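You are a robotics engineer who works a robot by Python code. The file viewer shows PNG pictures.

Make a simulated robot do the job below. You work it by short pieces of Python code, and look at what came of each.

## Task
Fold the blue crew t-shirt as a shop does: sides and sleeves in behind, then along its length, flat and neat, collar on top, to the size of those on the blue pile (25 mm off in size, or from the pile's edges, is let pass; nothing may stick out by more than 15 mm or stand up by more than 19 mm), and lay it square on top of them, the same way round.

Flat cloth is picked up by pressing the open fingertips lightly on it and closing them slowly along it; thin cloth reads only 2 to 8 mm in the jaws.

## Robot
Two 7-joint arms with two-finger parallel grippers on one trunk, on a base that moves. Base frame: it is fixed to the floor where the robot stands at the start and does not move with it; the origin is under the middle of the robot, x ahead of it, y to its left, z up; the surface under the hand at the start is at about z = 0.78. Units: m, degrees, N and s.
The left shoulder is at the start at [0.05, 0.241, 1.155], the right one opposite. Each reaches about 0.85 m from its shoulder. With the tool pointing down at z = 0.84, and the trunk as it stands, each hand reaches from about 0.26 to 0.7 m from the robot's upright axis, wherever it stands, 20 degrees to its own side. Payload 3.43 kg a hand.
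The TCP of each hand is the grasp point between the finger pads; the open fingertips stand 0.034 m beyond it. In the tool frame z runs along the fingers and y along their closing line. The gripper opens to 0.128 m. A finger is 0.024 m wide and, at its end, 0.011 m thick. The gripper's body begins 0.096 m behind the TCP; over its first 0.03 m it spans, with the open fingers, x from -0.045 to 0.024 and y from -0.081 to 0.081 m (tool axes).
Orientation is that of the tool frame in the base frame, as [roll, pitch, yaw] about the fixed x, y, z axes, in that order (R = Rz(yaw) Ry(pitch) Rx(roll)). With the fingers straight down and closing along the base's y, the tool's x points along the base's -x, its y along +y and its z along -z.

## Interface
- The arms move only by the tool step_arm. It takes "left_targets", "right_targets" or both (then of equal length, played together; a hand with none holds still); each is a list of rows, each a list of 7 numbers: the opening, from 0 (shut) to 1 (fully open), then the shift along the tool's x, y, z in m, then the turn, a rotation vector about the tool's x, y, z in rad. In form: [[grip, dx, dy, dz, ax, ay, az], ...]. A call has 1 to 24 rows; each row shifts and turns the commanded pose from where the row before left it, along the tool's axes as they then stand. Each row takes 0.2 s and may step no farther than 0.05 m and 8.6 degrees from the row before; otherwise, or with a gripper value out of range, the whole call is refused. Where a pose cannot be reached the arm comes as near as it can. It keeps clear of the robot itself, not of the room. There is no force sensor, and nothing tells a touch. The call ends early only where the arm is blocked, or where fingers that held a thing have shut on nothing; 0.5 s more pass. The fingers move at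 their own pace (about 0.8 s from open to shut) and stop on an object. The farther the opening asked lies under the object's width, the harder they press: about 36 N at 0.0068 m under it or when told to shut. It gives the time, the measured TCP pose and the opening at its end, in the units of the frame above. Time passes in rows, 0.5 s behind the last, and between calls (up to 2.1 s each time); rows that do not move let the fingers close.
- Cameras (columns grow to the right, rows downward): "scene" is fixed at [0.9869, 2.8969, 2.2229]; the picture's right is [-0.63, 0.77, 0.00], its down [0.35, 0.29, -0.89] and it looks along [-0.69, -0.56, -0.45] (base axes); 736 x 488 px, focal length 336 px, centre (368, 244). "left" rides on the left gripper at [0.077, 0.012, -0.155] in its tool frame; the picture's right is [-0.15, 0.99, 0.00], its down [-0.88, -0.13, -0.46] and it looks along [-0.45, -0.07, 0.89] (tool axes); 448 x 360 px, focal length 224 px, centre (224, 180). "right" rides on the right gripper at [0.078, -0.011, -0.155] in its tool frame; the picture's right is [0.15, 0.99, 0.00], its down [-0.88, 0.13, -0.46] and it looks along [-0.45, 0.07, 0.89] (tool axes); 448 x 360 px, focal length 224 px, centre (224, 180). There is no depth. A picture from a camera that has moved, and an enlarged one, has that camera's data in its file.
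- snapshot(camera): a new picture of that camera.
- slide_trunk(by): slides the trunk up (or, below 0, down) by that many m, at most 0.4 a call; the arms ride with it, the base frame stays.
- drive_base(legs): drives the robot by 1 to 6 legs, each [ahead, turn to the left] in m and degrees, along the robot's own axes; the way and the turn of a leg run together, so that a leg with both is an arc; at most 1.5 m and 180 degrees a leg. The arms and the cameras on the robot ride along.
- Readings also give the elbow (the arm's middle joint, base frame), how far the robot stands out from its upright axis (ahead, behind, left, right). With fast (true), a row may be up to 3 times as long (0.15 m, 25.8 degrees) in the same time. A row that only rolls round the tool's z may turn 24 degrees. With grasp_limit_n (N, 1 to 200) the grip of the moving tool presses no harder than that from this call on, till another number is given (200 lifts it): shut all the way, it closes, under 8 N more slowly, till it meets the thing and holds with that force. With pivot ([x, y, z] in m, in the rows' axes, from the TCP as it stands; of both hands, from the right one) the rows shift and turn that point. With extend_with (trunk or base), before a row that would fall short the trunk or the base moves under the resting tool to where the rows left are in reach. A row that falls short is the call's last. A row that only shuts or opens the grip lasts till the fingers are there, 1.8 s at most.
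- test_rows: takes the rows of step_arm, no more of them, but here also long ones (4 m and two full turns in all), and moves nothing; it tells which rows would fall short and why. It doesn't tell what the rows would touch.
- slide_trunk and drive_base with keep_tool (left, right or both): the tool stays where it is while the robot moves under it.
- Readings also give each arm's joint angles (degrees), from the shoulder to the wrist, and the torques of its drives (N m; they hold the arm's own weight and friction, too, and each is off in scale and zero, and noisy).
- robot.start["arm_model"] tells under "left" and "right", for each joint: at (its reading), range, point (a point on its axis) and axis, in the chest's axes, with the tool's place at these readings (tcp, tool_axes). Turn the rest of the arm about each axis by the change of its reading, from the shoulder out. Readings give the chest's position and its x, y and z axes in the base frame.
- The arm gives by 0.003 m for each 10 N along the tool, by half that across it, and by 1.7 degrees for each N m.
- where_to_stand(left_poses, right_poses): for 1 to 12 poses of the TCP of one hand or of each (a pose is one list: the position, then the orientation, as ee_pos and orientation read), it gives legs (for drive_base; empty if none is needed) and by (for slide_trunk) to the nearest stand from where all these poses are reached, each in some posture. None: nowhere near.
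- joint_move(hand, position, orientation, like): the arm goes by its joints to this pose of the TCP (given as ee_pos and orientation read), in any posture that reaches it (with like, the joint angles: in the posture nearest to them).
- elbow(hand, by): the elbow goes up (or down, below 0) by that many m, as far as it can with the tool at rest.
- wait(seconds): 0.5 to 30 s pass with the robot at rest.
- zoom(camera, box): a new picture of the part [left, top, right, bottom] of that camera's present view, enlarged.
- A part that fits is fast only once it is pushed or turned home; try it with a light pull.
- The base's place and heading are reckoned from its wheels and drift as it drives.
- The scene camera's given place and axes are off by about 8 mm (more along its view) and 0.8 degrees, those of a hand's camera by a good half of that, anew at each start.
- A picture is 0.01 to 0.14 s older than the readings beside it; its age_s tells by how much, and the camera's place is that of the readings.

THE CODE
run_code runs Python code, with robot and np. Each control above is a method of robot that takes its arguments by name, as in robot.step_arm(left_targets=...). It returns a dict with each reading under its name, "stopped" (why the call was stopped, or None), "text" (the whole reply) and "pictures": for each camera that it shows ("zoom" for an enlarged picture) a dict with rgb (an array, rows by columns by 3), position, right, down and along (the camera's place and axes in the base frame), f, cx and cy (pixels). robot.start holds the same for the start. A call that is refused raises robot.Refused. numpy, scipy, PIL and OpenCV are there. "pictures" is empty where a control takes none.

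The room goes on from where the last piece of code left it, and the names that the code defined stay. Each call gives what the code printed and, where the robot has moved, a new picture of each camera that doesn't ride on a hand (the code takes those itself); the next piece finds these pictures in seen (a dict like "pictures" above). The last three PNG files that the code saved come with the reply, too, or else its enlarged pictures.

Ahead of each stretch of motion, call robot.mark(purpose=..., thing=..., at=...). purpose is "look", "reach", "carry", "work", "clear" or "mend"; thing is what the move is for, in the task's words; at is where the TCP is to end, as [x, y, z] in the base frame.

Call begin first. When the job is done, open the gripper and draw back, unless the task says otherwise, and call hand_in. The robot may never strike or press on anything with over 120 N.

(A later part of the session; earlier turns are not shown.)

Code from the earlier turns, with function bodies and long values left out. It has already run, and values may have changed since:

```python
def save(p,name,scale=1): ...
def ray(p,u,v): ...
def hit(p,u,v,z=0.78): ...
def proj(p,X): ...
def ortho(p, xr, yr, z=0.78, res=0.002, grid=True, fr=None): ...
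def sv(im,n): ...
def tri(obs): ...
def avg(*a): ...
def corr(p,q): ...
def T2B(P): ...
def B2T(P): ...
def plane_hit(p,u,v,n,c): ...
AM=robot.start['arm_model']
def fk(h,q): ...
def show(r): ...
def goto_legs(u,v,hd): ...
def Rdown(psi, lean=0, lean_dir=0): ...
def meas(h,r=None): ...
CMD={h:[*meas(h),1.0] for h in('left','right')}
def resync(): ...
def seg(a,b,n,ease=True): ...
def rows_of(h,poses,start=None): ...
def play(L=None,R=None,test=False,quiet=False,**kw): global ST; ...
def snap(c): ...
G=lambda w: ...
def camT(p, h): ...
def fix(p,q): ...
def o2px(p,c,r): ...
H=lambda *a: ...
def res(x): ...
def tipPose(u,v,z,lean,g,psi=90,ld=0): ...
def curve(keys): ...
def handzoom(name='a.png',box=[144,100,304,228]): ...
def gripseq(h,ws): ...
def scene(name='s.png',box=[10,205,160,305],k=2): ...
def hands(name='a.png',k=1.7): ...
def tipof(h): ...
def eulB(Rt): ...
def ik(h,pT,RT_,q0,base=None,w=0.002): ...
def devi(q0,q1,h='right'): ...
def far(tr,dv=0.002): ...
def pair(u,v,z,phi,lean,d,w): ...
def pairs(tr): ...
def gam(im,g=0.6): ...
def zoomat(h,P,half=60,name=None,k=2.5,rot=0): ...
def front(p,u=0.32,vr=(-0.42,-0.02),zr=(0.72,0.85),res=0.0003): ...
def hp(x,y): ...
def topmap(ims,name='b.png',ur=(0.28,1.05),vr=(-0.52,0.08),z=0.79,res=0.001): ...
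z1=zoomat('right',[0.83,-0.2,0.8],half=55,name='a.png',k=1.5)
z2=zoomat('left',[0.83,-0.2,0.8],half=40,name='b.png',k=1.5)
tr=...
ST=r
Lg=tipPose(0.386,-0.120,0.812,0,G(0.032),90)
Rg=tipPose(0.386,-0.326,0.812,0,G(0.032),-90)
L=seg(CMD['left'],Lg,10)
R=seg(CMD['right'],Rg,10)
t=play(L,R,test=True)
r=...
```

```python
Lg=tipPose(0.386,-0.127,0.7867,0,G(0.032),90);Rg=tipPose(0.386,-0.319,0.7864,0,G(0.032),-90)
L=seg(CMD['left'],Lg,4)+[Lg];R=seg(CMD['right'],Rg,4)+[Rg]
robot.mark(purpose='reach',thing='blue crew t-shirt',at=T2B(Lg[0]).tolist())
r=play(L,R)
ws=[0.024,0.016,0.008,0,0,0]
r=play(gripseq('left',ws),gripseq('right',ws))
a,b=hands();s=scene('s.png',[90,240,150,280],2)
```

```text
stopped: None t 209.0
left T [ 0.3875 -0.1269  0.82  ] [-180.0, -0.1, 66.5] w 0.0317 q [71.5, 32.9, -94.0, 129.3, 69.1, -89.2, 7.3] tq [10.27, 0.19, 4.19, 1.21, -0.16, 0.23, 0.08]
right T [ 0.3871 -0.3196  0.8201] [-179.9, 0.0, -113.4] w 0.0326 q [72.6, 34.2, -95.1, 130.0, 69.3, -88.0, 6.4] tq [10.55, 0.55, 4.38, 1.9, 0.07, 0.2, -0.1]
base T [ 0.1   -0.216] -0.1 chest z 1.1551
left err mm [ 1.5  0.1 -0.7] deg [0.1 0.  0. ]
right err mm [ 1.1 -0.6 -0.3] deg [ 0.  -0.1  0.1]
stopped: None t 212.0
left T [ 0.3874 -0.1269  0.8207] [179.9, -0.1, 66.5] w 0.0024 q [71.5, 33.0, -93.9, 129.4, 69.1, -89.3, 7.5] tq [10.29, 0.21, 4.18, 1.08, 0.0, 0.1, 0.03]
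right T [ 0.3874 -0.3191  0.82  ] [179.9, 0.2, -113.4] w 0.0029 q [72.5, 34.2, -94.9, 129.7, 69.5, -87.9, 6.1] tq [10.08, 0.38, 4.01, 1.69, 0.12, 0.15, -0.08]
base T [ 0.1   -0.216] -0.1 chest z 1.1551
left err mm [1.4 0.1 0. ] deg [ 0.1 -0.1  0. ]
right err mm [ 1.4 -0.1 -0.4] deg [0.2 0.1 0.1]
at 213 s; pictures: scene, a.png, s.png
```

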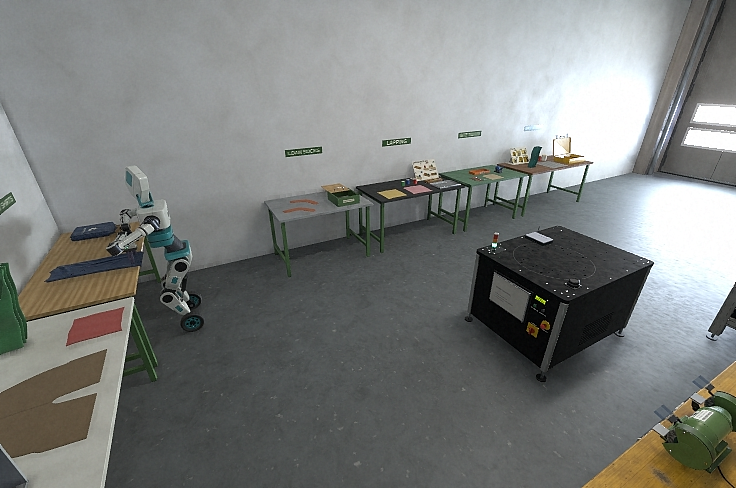

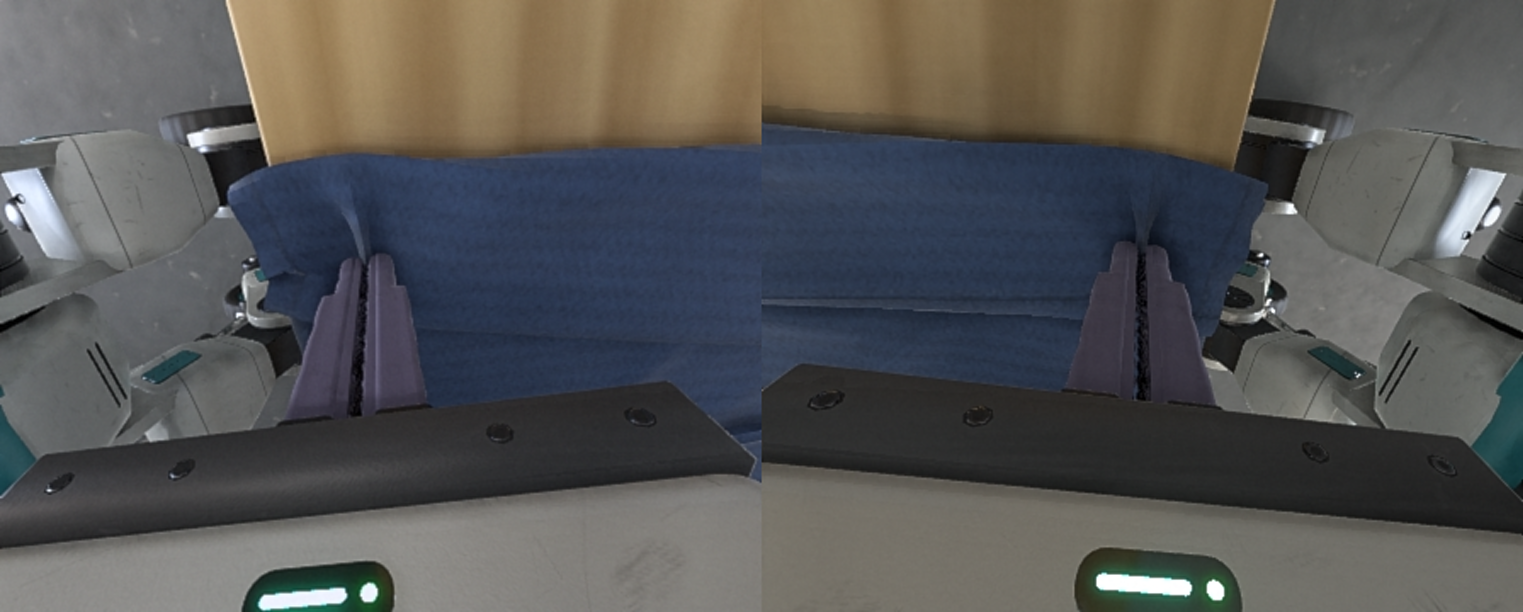

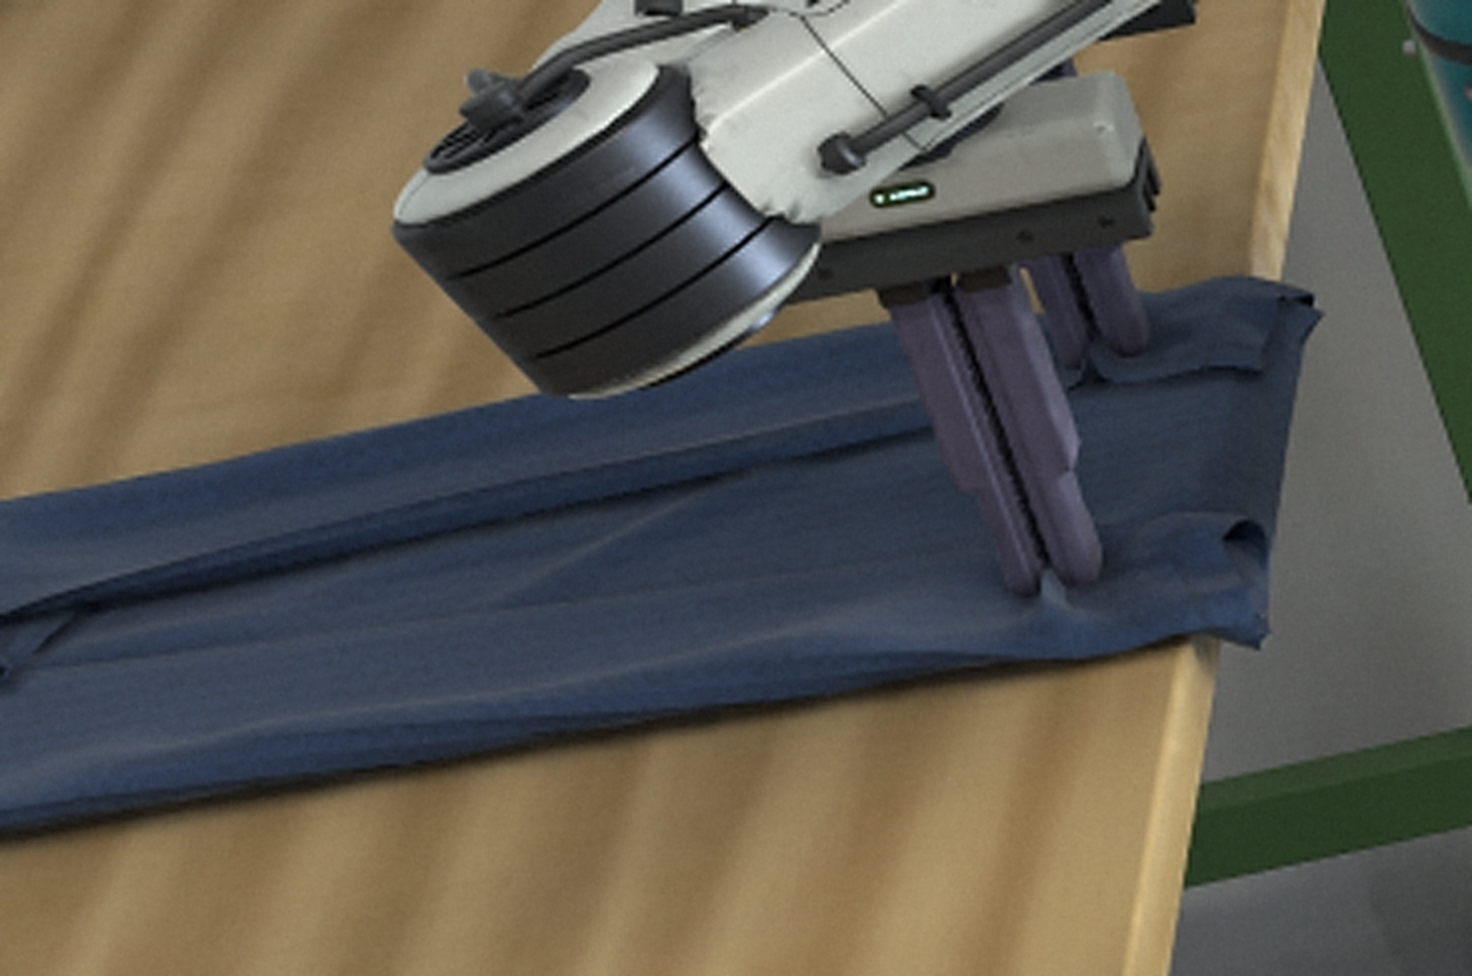

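```python
trL=curve([(0,0.386,-0.127,0.7867,0),(3,0.388,-0.132,0.812,5),(6,0.389,-0.158,0.818,12),(9,0.390,-0.179,0.808,17),(11,0.390,-0.183,0.798,18)])
trR=curve([(0,0.386,-0.319,0.7864,0),(3,0.388,-0.316,0.810,5),(6,0.389,-0.300,0.814,12),(9,0.390,-0.287,0.806,17),(11,0.390,-0.284,0.798,18)])
L=[tipPose(k[0],k[1],k[2],k[3],0,90,-90) for k in trL];R=[tipPose(k[0],k[1],k[2],k[3],0,-90,90) for k in trR]
t=play(L,R,test=True)
if 'every row' in t['text']:
    robot.mark(purpose='work',thing='blue crew t-shirt',at=T2B(L[-1][0]).tolist())
    r=play(L,R)
    a,b=hands();topmap([a,b],ur=(0.28,0.7),vr=(-0.47,0.03),res=0.0007);s=scene('s.png',[40,235,150,300],2)
```

```text
every row is in reach
stopped: None t 217.5
left T [ 0.3907 -0.1726  0.8296] [179.9, 17.9, 66.5] w 0.0024 q [65.8, 39.1, -88.6, 131.4, 66.0, -74.1, 2.1] tq [10.47, 0.96, 4.51, 1.78, 0.01, 0.44, 0.05]
right T [ 0.3915 -0.2948  0.8296] [179.9, 17.9, -113.4] w 0.0029 q [67.1, 44.9, -89.6, 133.0, 68.2, -71.7, -2.4] tq [9.78, 0.2, 4.47, 1.9, 0.11, 0.39, -0.1]
base T [ 0.1   -0.216] -0.1 chest z 1.1551
left err mm [ 0.7 -0.1 -0.7] deg [ 0.1 -0.1  0.1]
right err mm [ 1.5 -0.3 -0.7] deg [-0.1  0.1  0.2]
at 218 s; pictures: scene, a.png, b.png, s.png
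```

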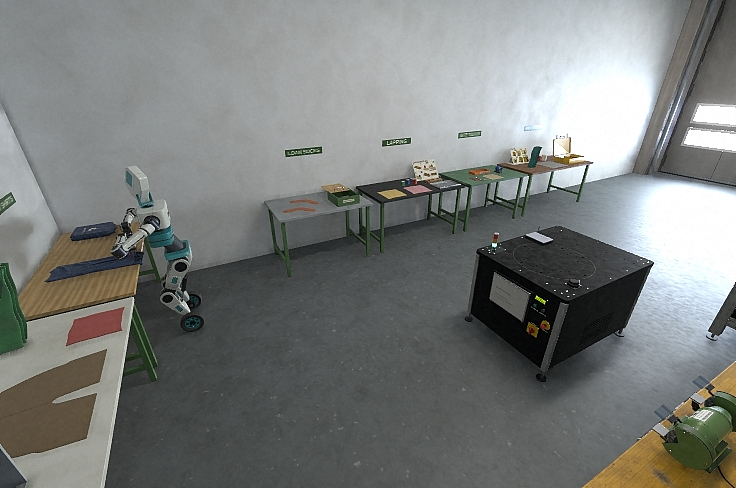

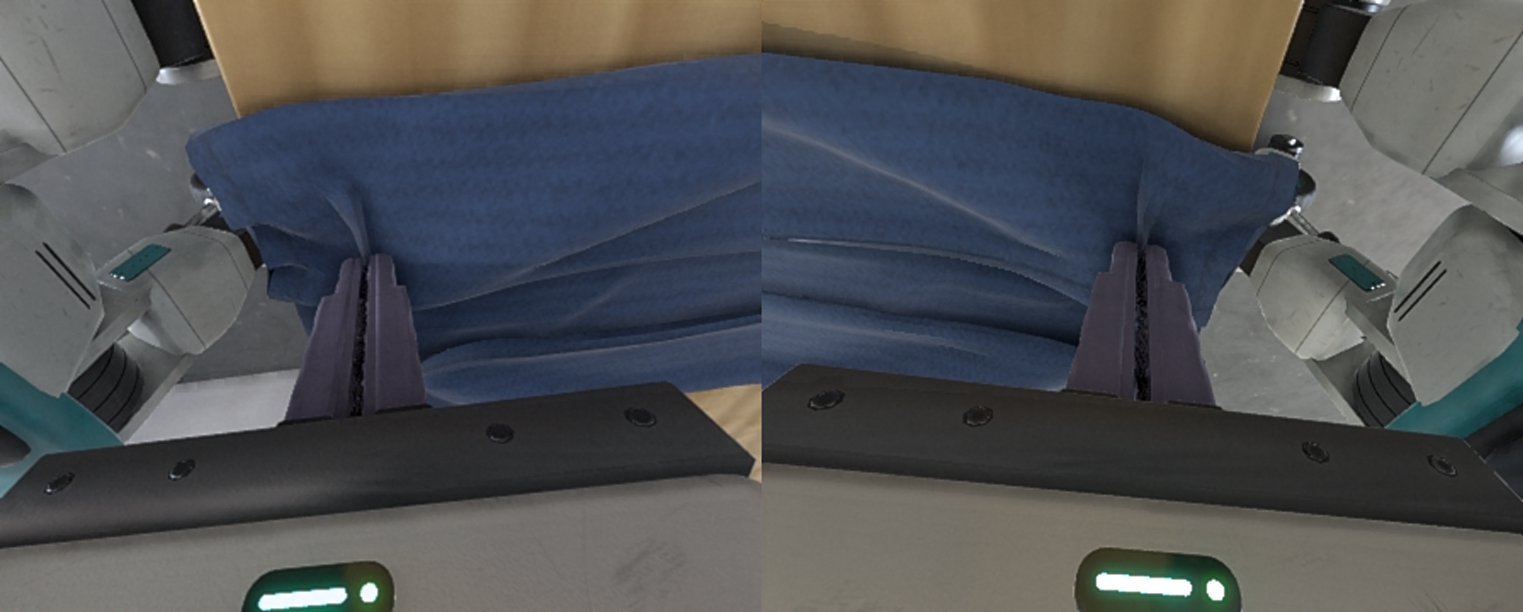

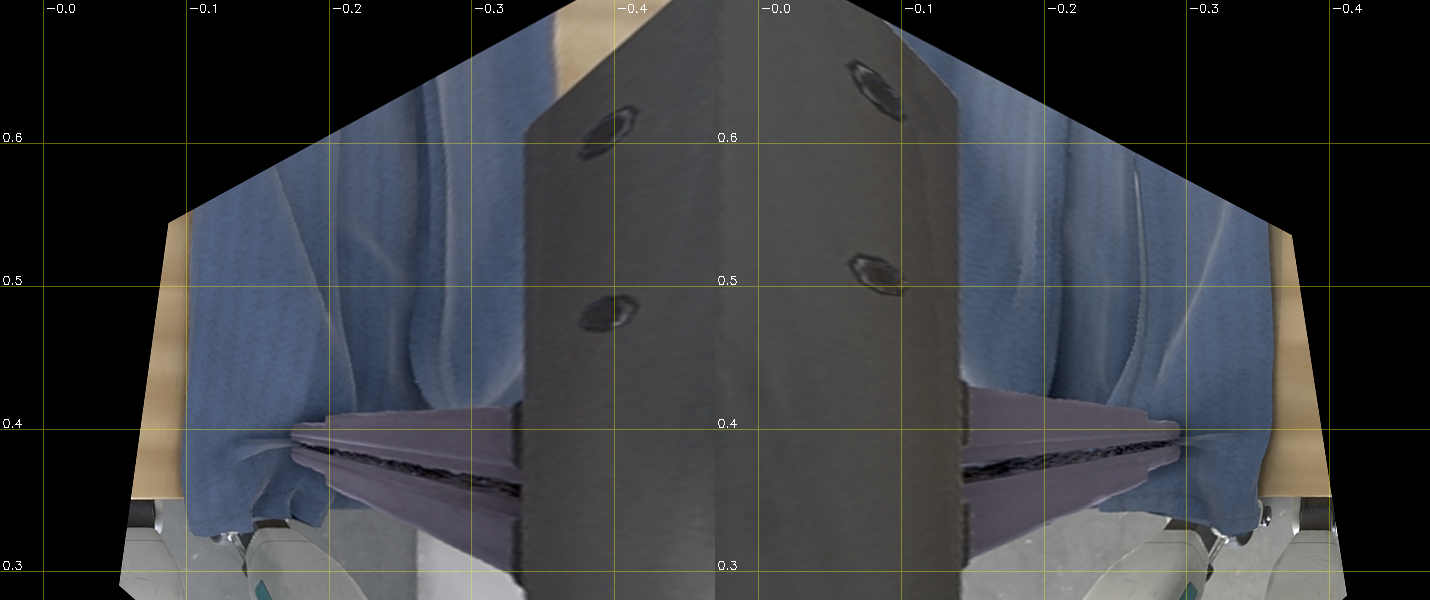

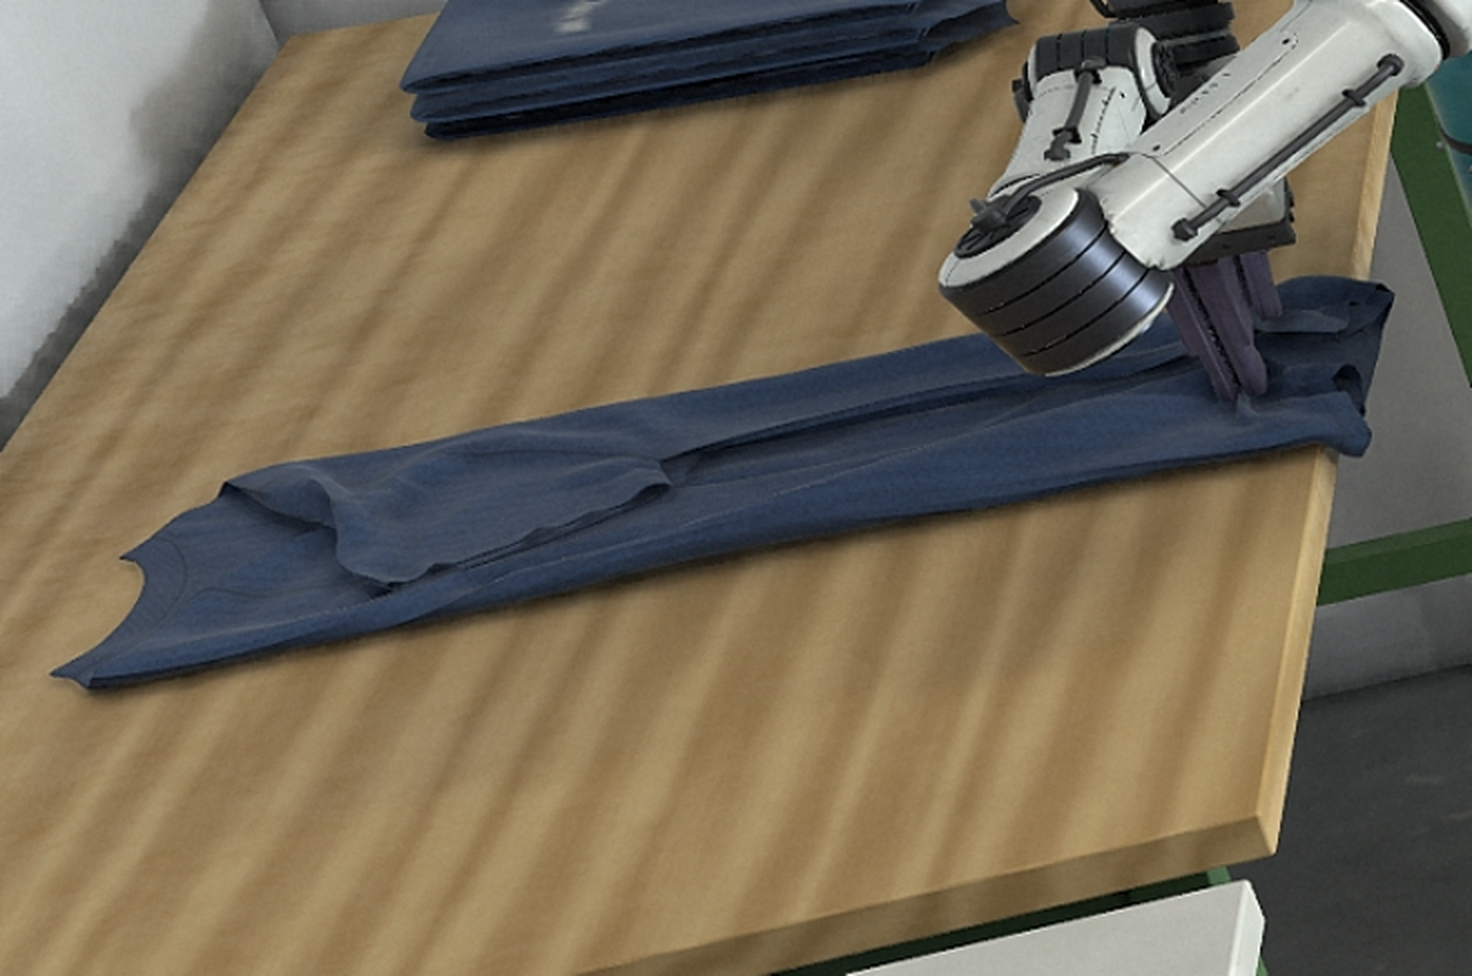

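```python
keys=[(0,0.390,0,0.798,18,0),(2,0.390,0.001,0.7885,16,0),(3,0.390,0.001,0.7875,16,0),(8,0.373,0.001,0.7875,16,0),(9,0.373,0.001,0.7895,16,0)]
tr=curve(keys)
L=[tipPose(k[0],-0.183+k[1],k[2],k[3],0,90,-90) for k in tr];R=[tipPose(k[0],-0.284-k[1],k[2],k[3],0,-90,90) for k in tr]
tr=curve([(0,0.373,0.001,0.7895,16,0.0),(1,0.373,0.001,0.7905,16,0.02),(4,0.373,0.001,0.7915,16,0.032),(6,0.375,0.005,0.815,15,0.036),(10,0.44,0.05,0.89,8,0.046),(15,0.58,0.075,0.93,4,0.046)])
L2=[tipPose(k[0],-0.183+k[1],k[2],k[3],G(k[4]),90,-90) for k in tr];R2=[tipPose(k[0],-0.284-k[1],k[2],k[3],G(k[4]),-90,90) for k in tr]
t=play(L+L2,R+R2,test=True)
if 'every row' in t['text']:
    robot.mark(purpose='work',thing='blue crew t-shirt',at=T2B(L[-1][0]).tolist())
    r=play(L,R)
    robot.mark(purpose='clear',thing='blue crew t-shirt',at=T2B(L2[-1][0]).tolist())
    r=play(L2,R2)
    a,b=hands();topmap([a,b]);s=scene('s.png',[40,235,150,300],2)
```

```text
every row is in reach
stopped: None t 219.7
left T [ 0.3742 -0.1732  0.8216] [179.9, 16.0, 66.5] w 0.0024 q [64.8, 37.2, -90.2, 133.1, 63.0, -76.5, 5.9] tq [9.79, 0.91, 3.97, 2.11, 0.23, 0.24, 0.02]
right T [ 0.3744 -0.2946  0.8217] [179.8, 15.8, -113.4] w 0.0029 q [66.0, 43.2, -91.1, 134.9, 65.1, -74.2, 1.4] tq [9.36, 0.29, 3.96, 2.43, 0.29, 0.33, -0.04]
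base T [ 0.1   -0.216] -0.1 chest z 1.155
left err mm [ 1.2 -0.6 -0.6] deg [ 0.  -0.1  0.1]
right err mm [ 1.4 -0.3 -0.5] deg [-0.2  0.2  0.2]
stopped: None t 223.9
left T [ 0.5816 -0.1061  0.9625] [-179.9, 4.0, 66.4] w 0.0462 q [87.8, 30.9, -79.2, 93.1, 90.6, -96.3, -27.6] tq [14.99, 0.58, 5.82, -0.49, -0.02, 0.18, 0.07]
right T [ 0.5818 -0.3616  0.962 ] [-180.0, 4.0, -113.4] w 0.0447 q [88.9, 34.8, -80.7, 94.4, 91.8, -95.3, -30.7] tq [14.05, 0.17, 5.41, -0.35, 0.08, 0.21, -0.18]
base T [ 0.1   -0.216] -0.1 chest z 1.154
left err mm [ 1.6 -0.5 -1.4] deg [ 0.   0.1 -0.1]
right err mm [ 1.8 -0.2 -1.9] deg [-0.  -0.   0.1]
at 224 s; pictures: scene, a.png, b.png, s.png
```

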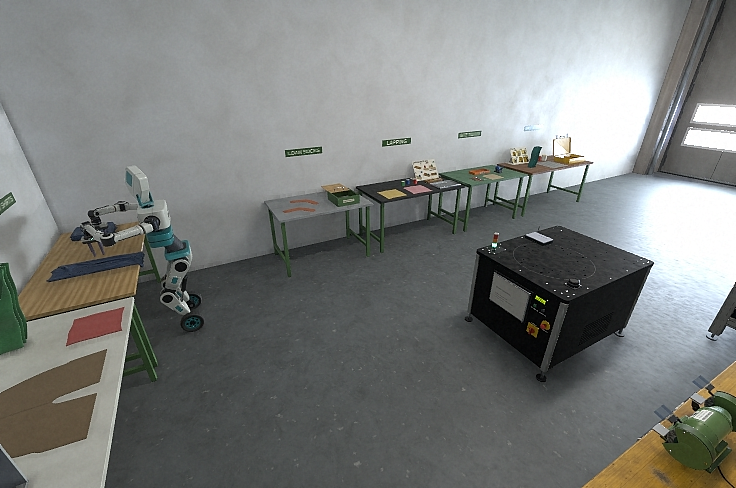

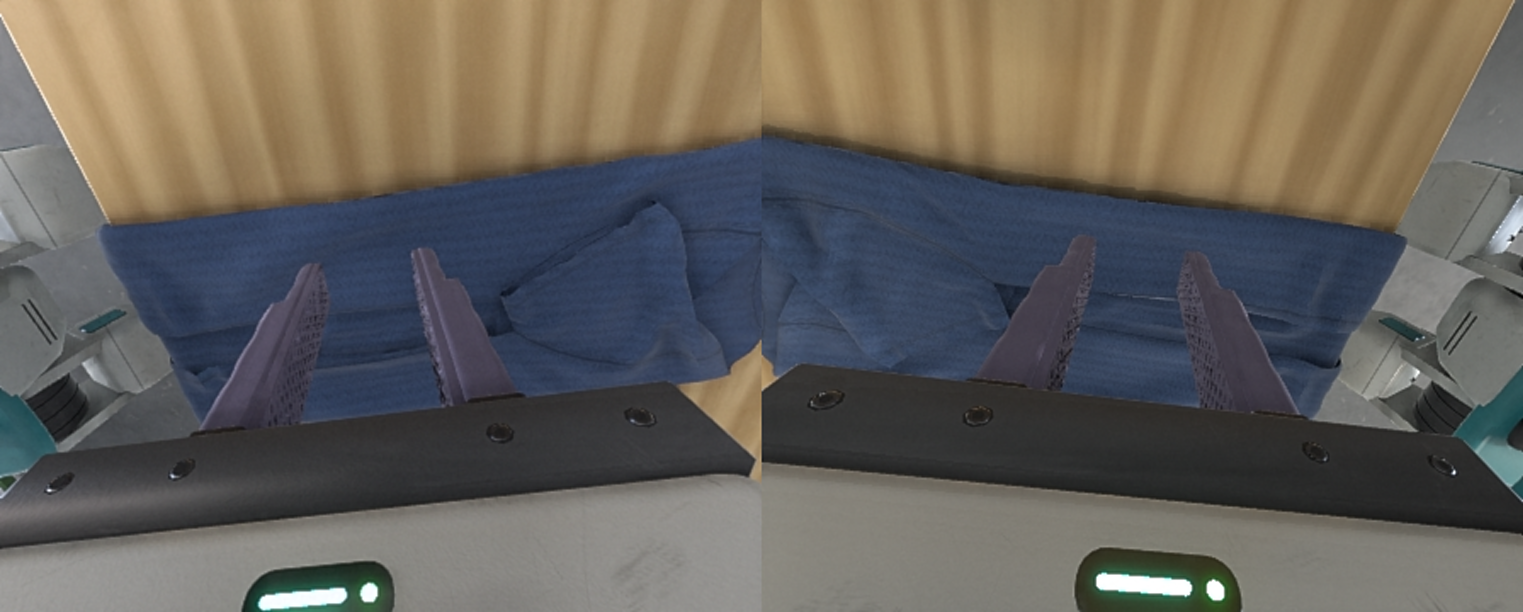

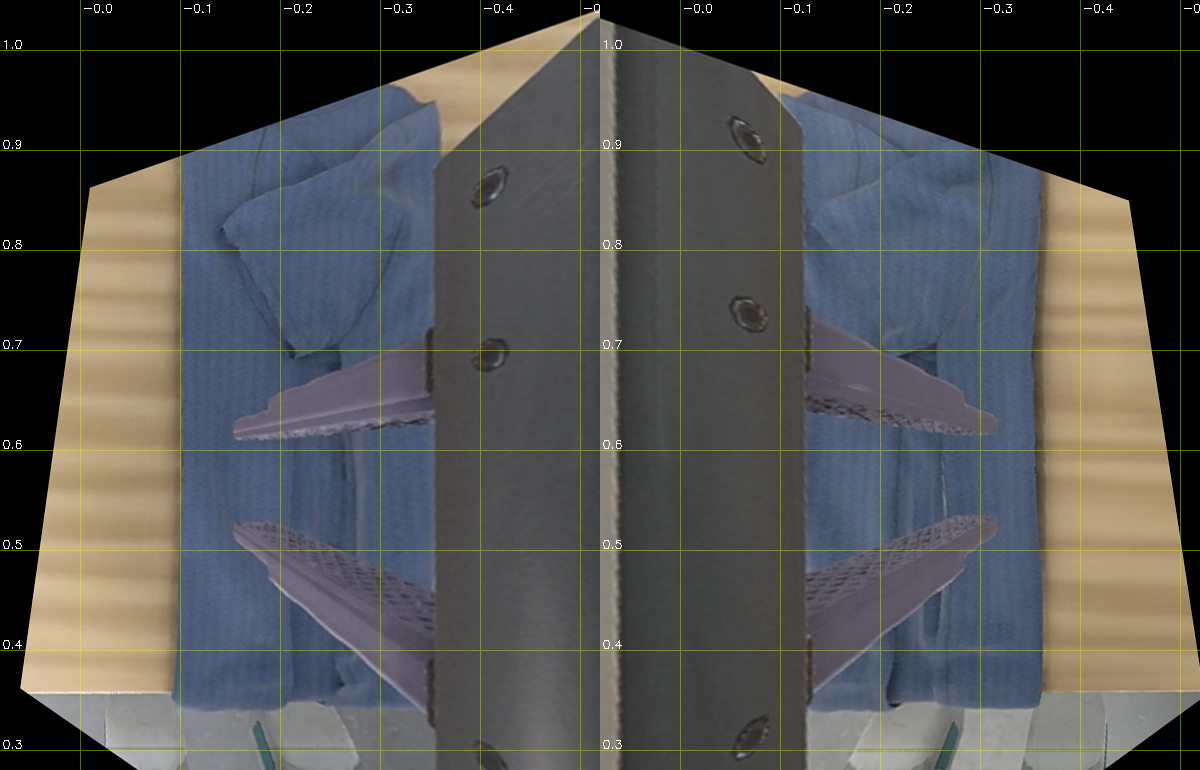

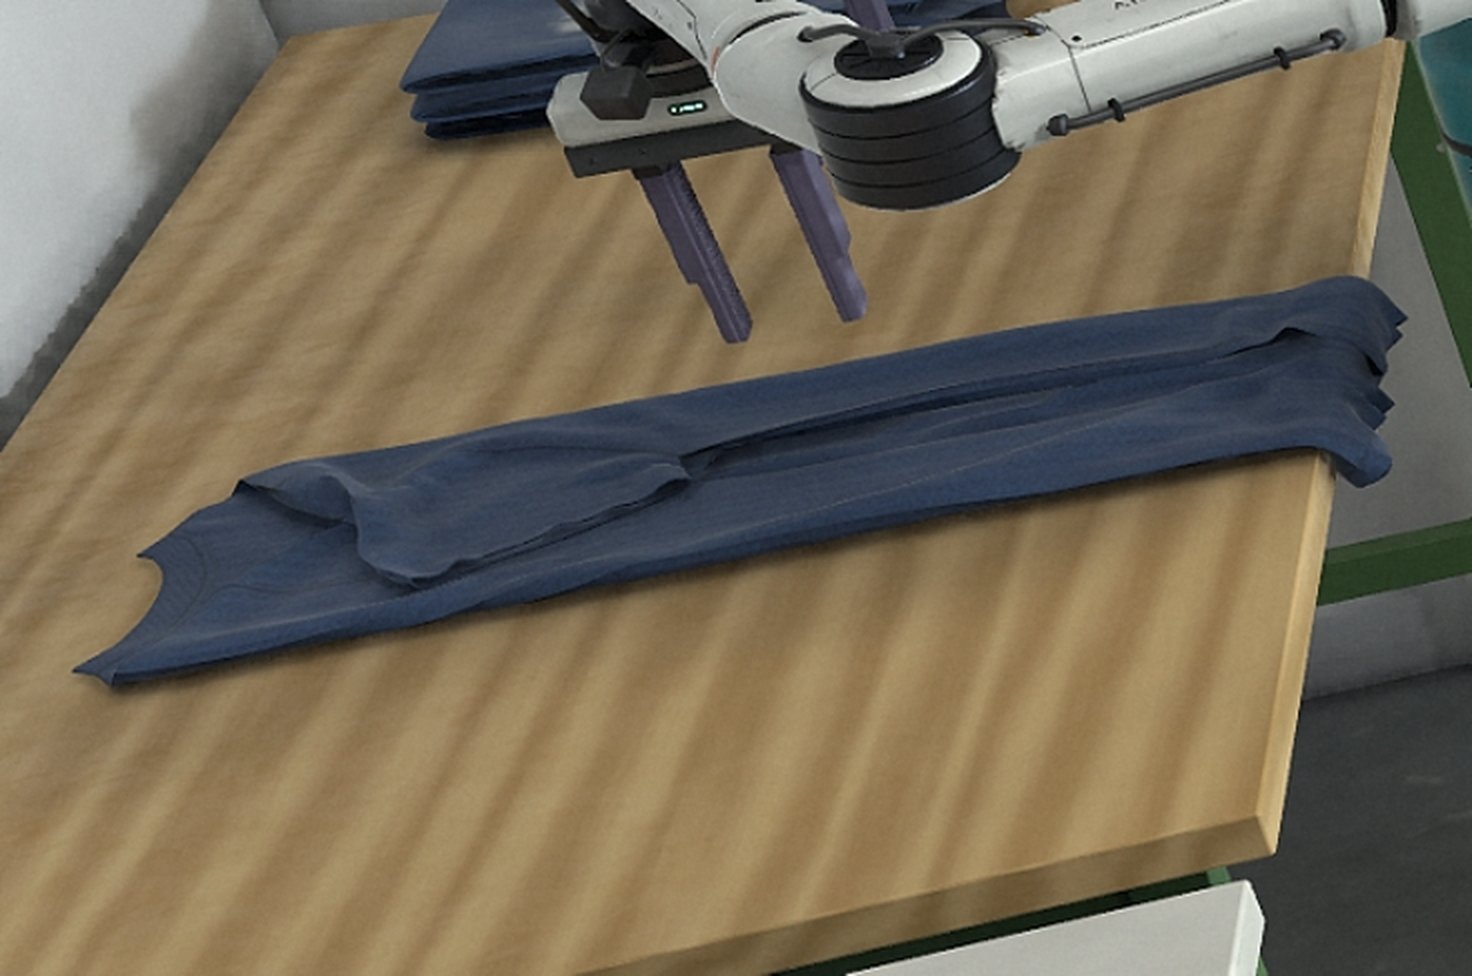

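```python
s=scene('s.png',[122,246,152,272],2)
print(s['rgb'].shape)
za=zoomat('left',[0.335,-0.15,0.77],half=45,name='a.png',k=1.5)
print(za['rgb'].shape)
for h in AM: print(h,AM[h]['range'])
def reachtest(h,u,v,z,lean,psi,ld,bu):
    du=bu-B2T(np.r_[ST['robot x, y, heading'][:2],0])[0]
    p=tipPose(u-du,v,z,lean,0,psi,ld)
    q,e=ik(h,p[0],p[1],np.array(ST[h+'_joint angles']))
    return np.round(q,0),round(e,4)
for bu in (0.24,0.25,0.26):
  for lean in (0,6,10,14):
    print(bu,lean,reachtest('left',0.915,-0.127,0.782,lean,120,-60,bu),reachtest('right',0.908,-0.335,0.782,lean,-120,60,bu))
```

```text
(488, 736, 3)
(360, 448, 3)
left [[-66.0, 170.0], [-23.0, 147.0], [-147.0, 147.0], [2.0, 144.0], [-164.0, 164.0], [-115.0, 115.0], [-172.0, 172.0]]
right [[-66.0, 170.0], [-23.0, 147.0], [-147.0, 147.0], [2.0, 144.0], [-164.0, 164.0], [-115.0, 115.0], [-172.0, 172.0]]
0.24 0 (array([ 80.,  -9., -84.,   8.,  80., -76., -43.]), np.float64(0.2565)) (array([ 80.,  -8., -91.,   8.,  88., -76., -45.]), np.float64(0.1931))
0.24 6 (array([ 80.,  -7., -82.,   8.,  83., -74., -45.]), np.float64(0.1358)) (array([ 80.,  -6., -89.,   8.,  91., -75., -48.]), np.float64(0.077))
0.24 10 (array([ 79.,  -6., -82.,   8.,  87., -73., -48.]), np.float64(0.0597)) (array([ 80.,  -4., -84.,   8.,  90., -74., -50.]), np.float64(0.0041))
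0.24 14 (array([ 78.,  -0., -81.,  16.,  88., -71., -45.]), np.float64(0.0)) (array([ 78.,   7., -82.,  28.,  88., -71., -41.]), np.float64(0.0))
0.25 0 (array([ 80.,  -9., -83.,   8.,  80., -77., -43.]), np.float64(0.1934)) (array([ 80.,  -8., -92.,   8.,  89., -78., -44.]), np.float64(0.1297))
0.25 6 (array([ 80.,  -8., -82.,   8.,  84., -75., -45.]), np.float64(0.072)) (array([ 80.,  -6., -87.,   8.,  90., -76., -47.]), np.float64(0.013))
0.25 10 (array([ 79.,  -4., -82.,  13.,  87., -74., -45.]), np.float64(0.0001)) (array([ 78.,   5., -84.,  27.,  87., -74., -39.]), np.float64(0.0))
0.25 14 (array([ 77.,   6., -81.,  30.,  86., -71., -38.]), np.float64(0.0)) (array([ 77.,  11., -83.,  37.,  87., -71., -37.]), np.float64(0.0))
0.26 0 (array([ 80., -10., -82.,   8.,  79., -78., -42.]), np.float64(0.1305)) (array([ 80.,  -8., -91.,   8.,  88., -79., -44.]), np.float64(0.0665))
0.26 6 (array([ 80.,  -8., -84.,   8.,  86., -76., -45.]), np.float64(0.0084)) (array([ 79.,   3., -86.,  26.,  85., -77., -38.]), np.float64(0.0))
0.26 10 (array([ 78.,   4., -83.,  29.,  85., -74., -36.]), np.float64(0.0)) (array([ 78.,   9., -84.,  36.,  86., -74., -34.]), np.float64(0.0))
0.26 14 (array([ 76.,  10., -81.,  38.,  85., -71., -34.]), np.float64(0.0)) (array([ 76.,  14., -83.,  43.,  86., -71., -33.]), np.float64(0.0))
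at 224 s; pictures: s.png, a.png
```

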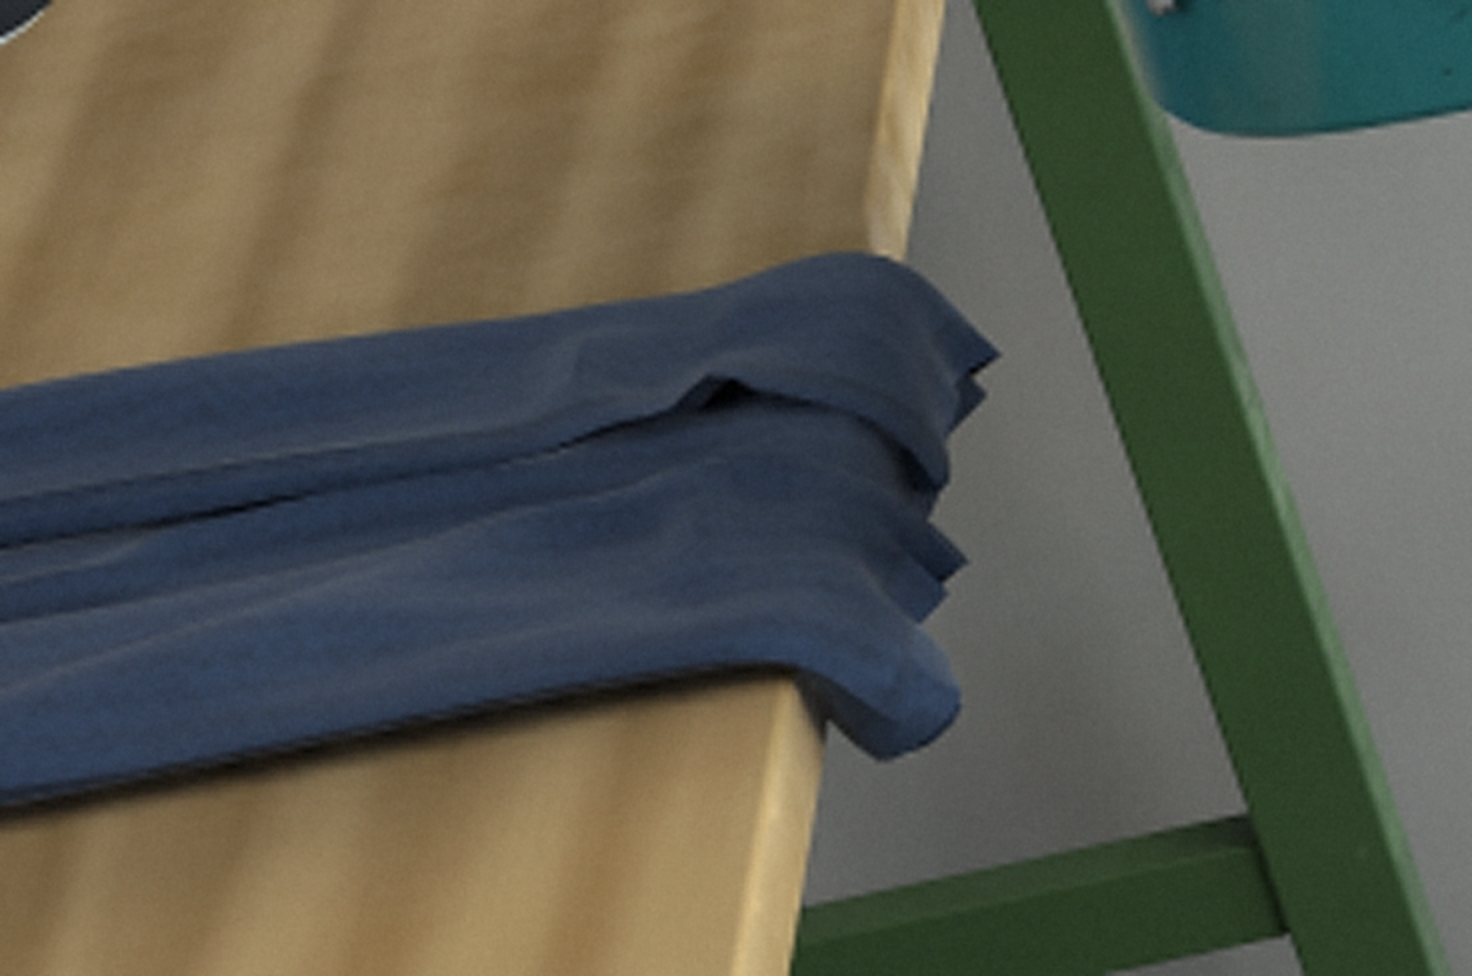

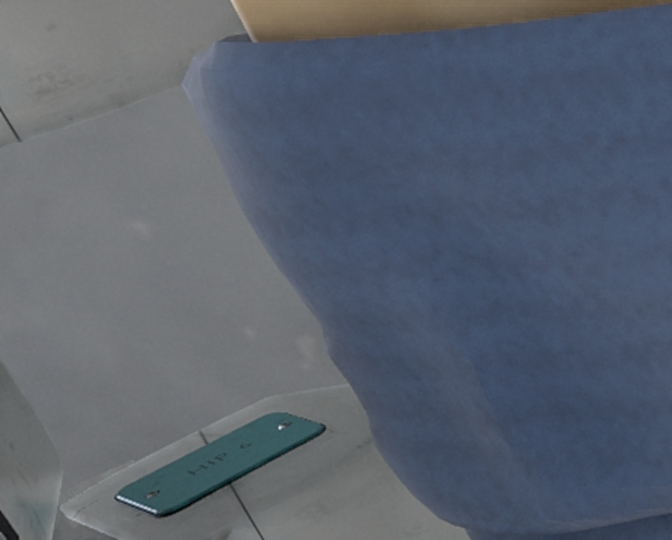

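```python
nv=T2B([0,1,0])
def sp(px,py,v): return np.round(B2T(plane_hit(s,px/2,py/2,nv,v)),4)
for nm,px,py,v in [('edge',792,680,-0.093),('edge bottom',826,725,-0.08),('hem low',885,760,-0.097),('hem top',960,700,-0.11),('flap corner',968,562,-0.2),('r corner',998,355,-0.355),('r edge',868,245,-0.37)]:
    print(nm,sp(px,py,v))
```

```text
edge [ 0.3437 -0.093   0.7834]
edge bottom [ 0.3375 -0.08    0.7744]
hem low [ 0.3306 -0.097   0.7527]
hem top [ 0.312  -0.11    0.7596]
flap corner [ 0.315  -0.2     0.7586]
r corner [ 0.3176 -0.355   0.7509]
r edge [ 0.3415 -0.37    0.7861]
at 224 s; pictures: none, as the robot has not moved
```

```python
robot.mark(purpose='reach',thing='blue crew t-shirt',at=T2B([0.91,-0.125,0.85]).tolist())
r=robot.drive_base(legs=[[0.157,0]]);ST=r;resync();show(r)
Lg=tipPose(0.905,-0.125,0.835,10,G(0.046),120,-60);Rg=tipPose(0.90,-0.338,0.835,10,G(0.046),-120,60)
L=seg(CMD['left'],Lg,9);R=seg(CMD['right'],Rg,9)
t=play(L,R,test=True)
if 'every row' in t['text']:
    r=play(L,R)
    a,b=hands();topmap([a,b],ur=(0.75,1.02),vr=(-0.42,-0.04),res=0.0005,z=0.788);s=scene('s.png',[40,235,150,300],2)
```

```text
stopped: stopped in leg 1: the robot was blocked (the scanner: something stands in the base's way); the commanded pose is now the measured one t 229.9
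left T [ 0.7191 -0.1071  0.9625] [-179.8, 4.0, 66.4] w 0.0462 q [87.8, 30.9, -79.2, 93.1, 90.7, -96.3, -27.5] tq [15.16, 0.13, 5.81, -0.81, -0.04, 0.16, 0.04]
right T [ 0.7192 -0.3626  0.9619] [-180.0, 4.0, -113.5] w 0.0447 q [88.9, 34.8, -80.7, 94.4, 91.8, -95.3, -30.7] tq [14.15, 0.69, 5.77, -0.17, 0.09, 0.1, -0.07]
base T [ 0.239 -0.218] -0.2 chest z 1.154
every row is in reach
stopped: None t 232.8
left T [ 0.9021 -0.1195  0.8685] [-179.9, 10.0, 96.5] w 0.0462 q [82.4, 1.4, -77.6, 23.0, 82.2, -80.0, -39.3] tq [19.04, 0.27, 1.88, 0.67, 0.05, 0.25, 0.03]
right T [ 0.8967 -0.3433  0.8695] [180.0, 10.1, -143.5] w 0.0447 q [82.1, 6.7, -79.3, 30.8, 83.7, -80.1, -37.3] tq [18.67, 0.4, 3.04, 1.17, 0.18, 0.17, -0.12]
base T [ 0.239 -0.218] -0.2 chest z 1.154
left err mm [0.1 0.4 0. ] deg [-0.   0.1  0. ]
right err mm [-0.3 -0.2  1. ] deg [ 0.1 -0.   0. ]
at 233 s; pictures: scene, a.png, b.png, s.png
```

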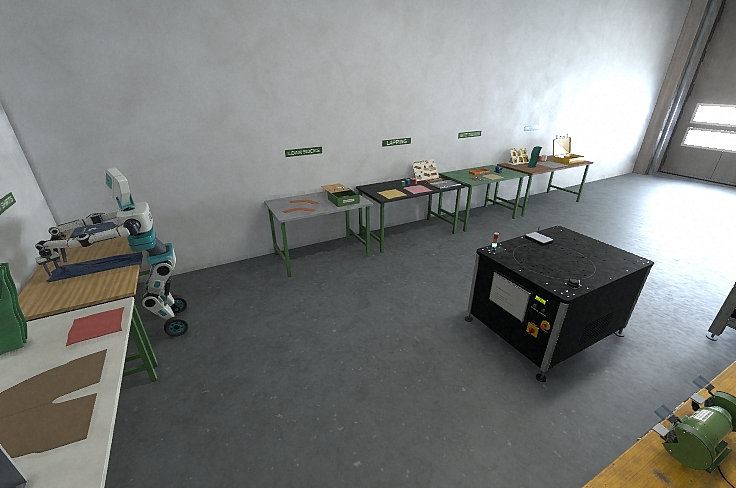

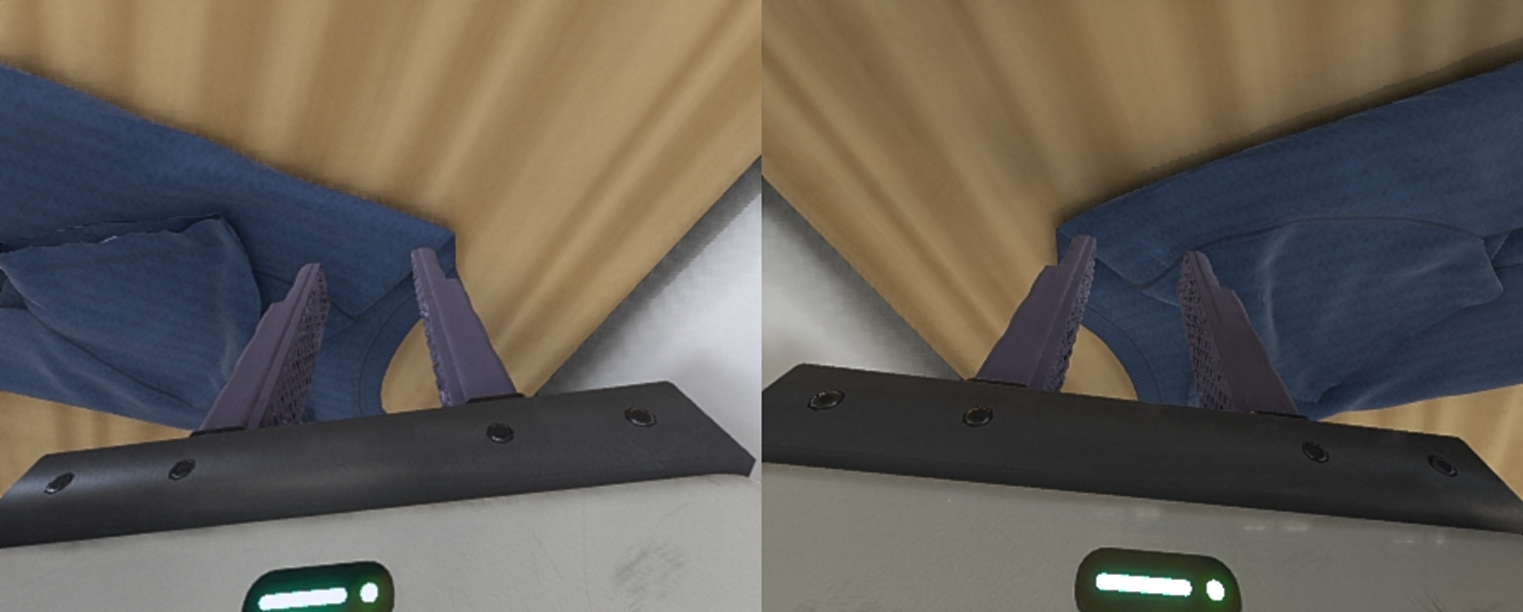

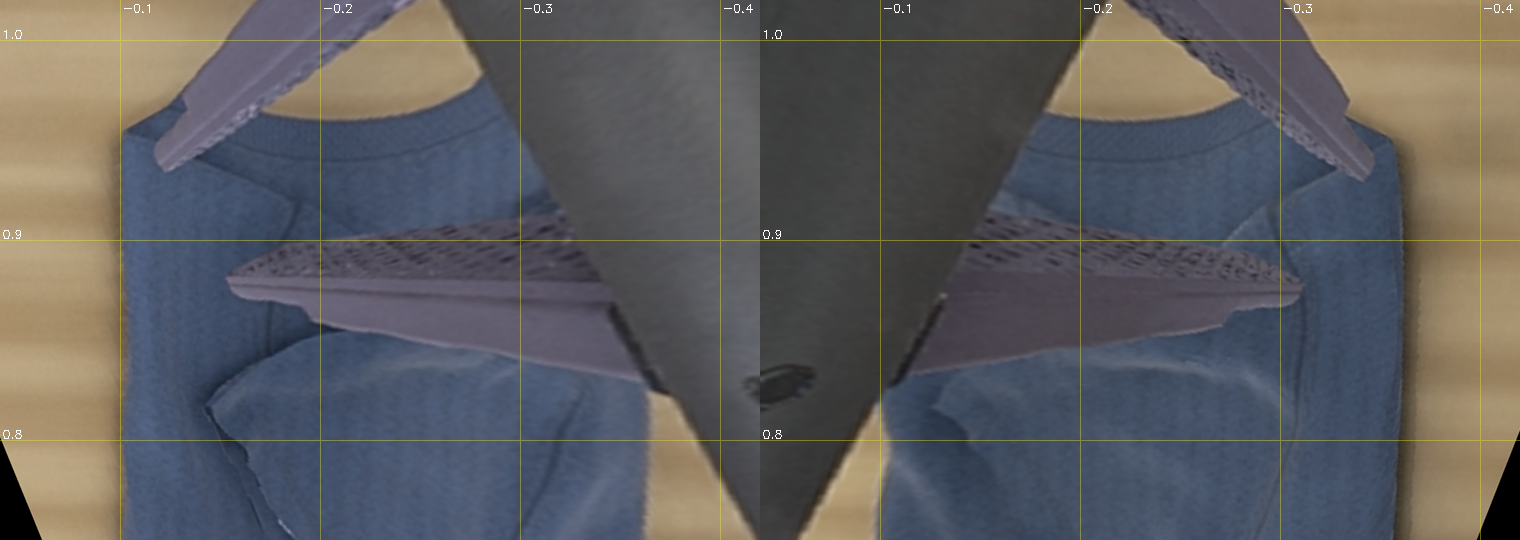

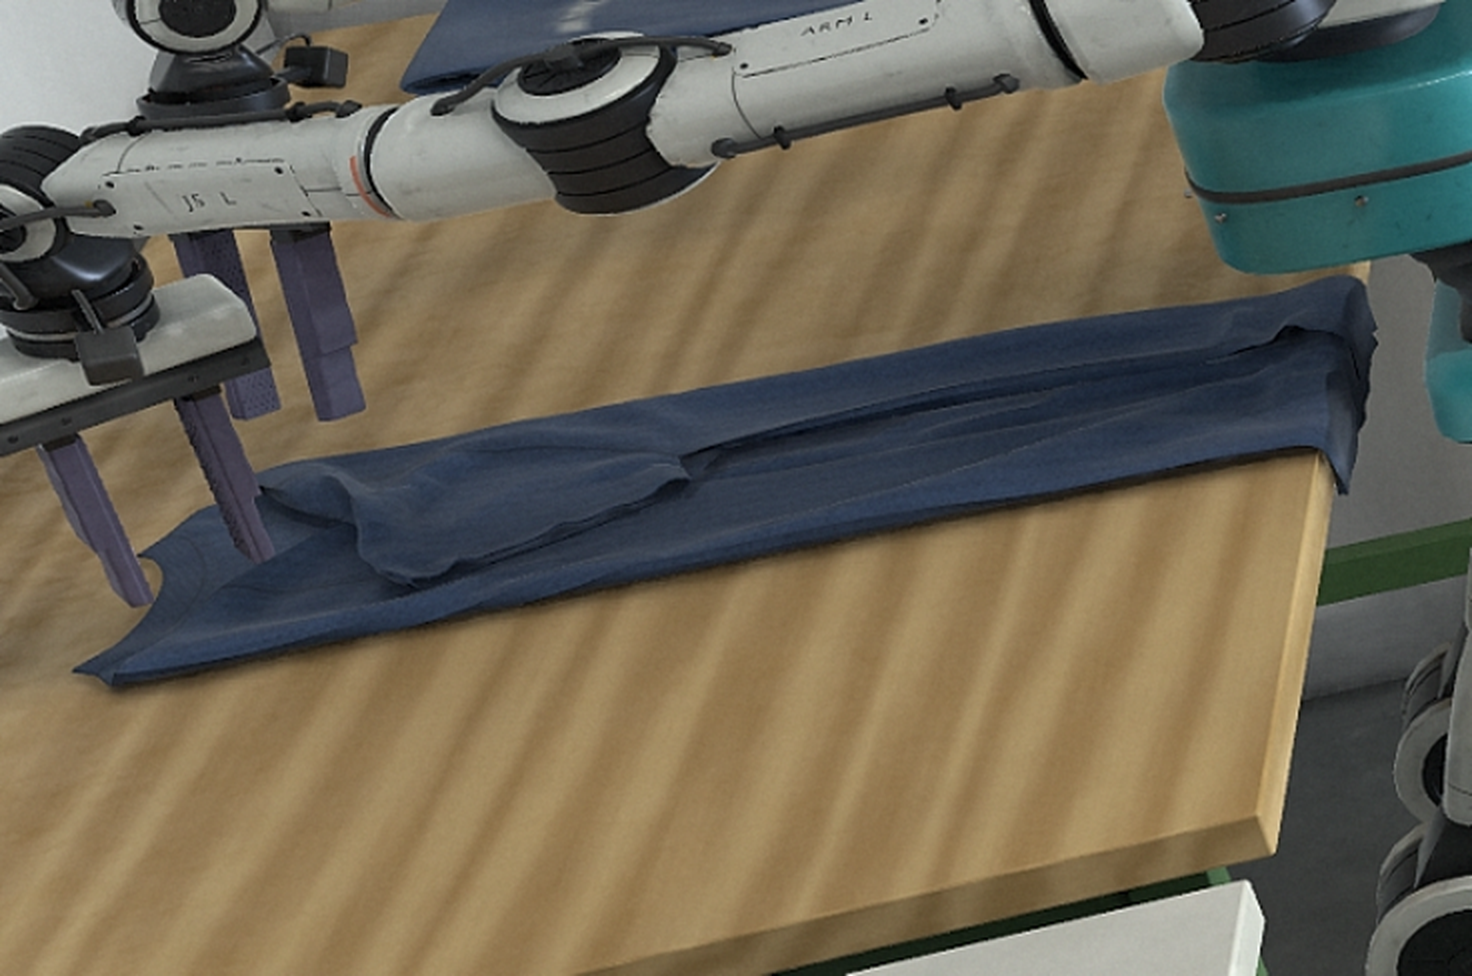

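```python
s=scene('s.png',[122,246,158,274],2)
for nm,px,py,v in []:
    print(nm,sp(px,py,v))
for lean in (10,14,18,22):
    print(lean,reachtest('left',0.927,-0.128,0.784,lean,120,-60,0.239),reachtest('right',0.922,-0.335,0.784,lean,-120,60,0.239),reachtest('left',0.927,-0.128,0.784,lean,130,-50,0.239))
```

```text
10 (array([ 79.,  -6., -78.,   8.,  83., -71., -48.]), np.float64(0.1518)) (array([ 80.,  -4., -85.,   8.,  91., -72., -50.]), np.float64(0.111)) (array([ 79.,  -6., -79.,   8.,  82., -71., -37.]), np.float64(0.1144))
14 (array([ 79.,  -5., -78.,   8.,  86., -70., -50.]), np.float64(0.0801)) (array([ 79.,  -3., -83.,   8.,  92., -71., -52.]), np.float64(0.0427)) (array([ 79.,  -5., -79.,   8.,  86., -69., -39.]), np.float64(0.0264))
18 (array([ 78.,  -3., -76.,   8.,  88., -69., -53.]), np.float64(0.0131)) (array([ 77.,   4., -76.,  19.,  87., -70., -49.]), np.float64(0.0)) (array([ 76.,   5., -76.,  27.,  82., -67., -31.]), np.float64(0.0))
22 (array([ 75.,   6., -73.,  25.,  86., -67., -46.]), np.float64(0.0)) (array([ 75.,  10., -74.,  30.,  87., -67., -46.]), np.float64(0.0)) (array([ 74.,  11., -75.,  37.,  81., -64., -28.]), np.float64(0.0))
at 233 s; pictures: s.png
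```

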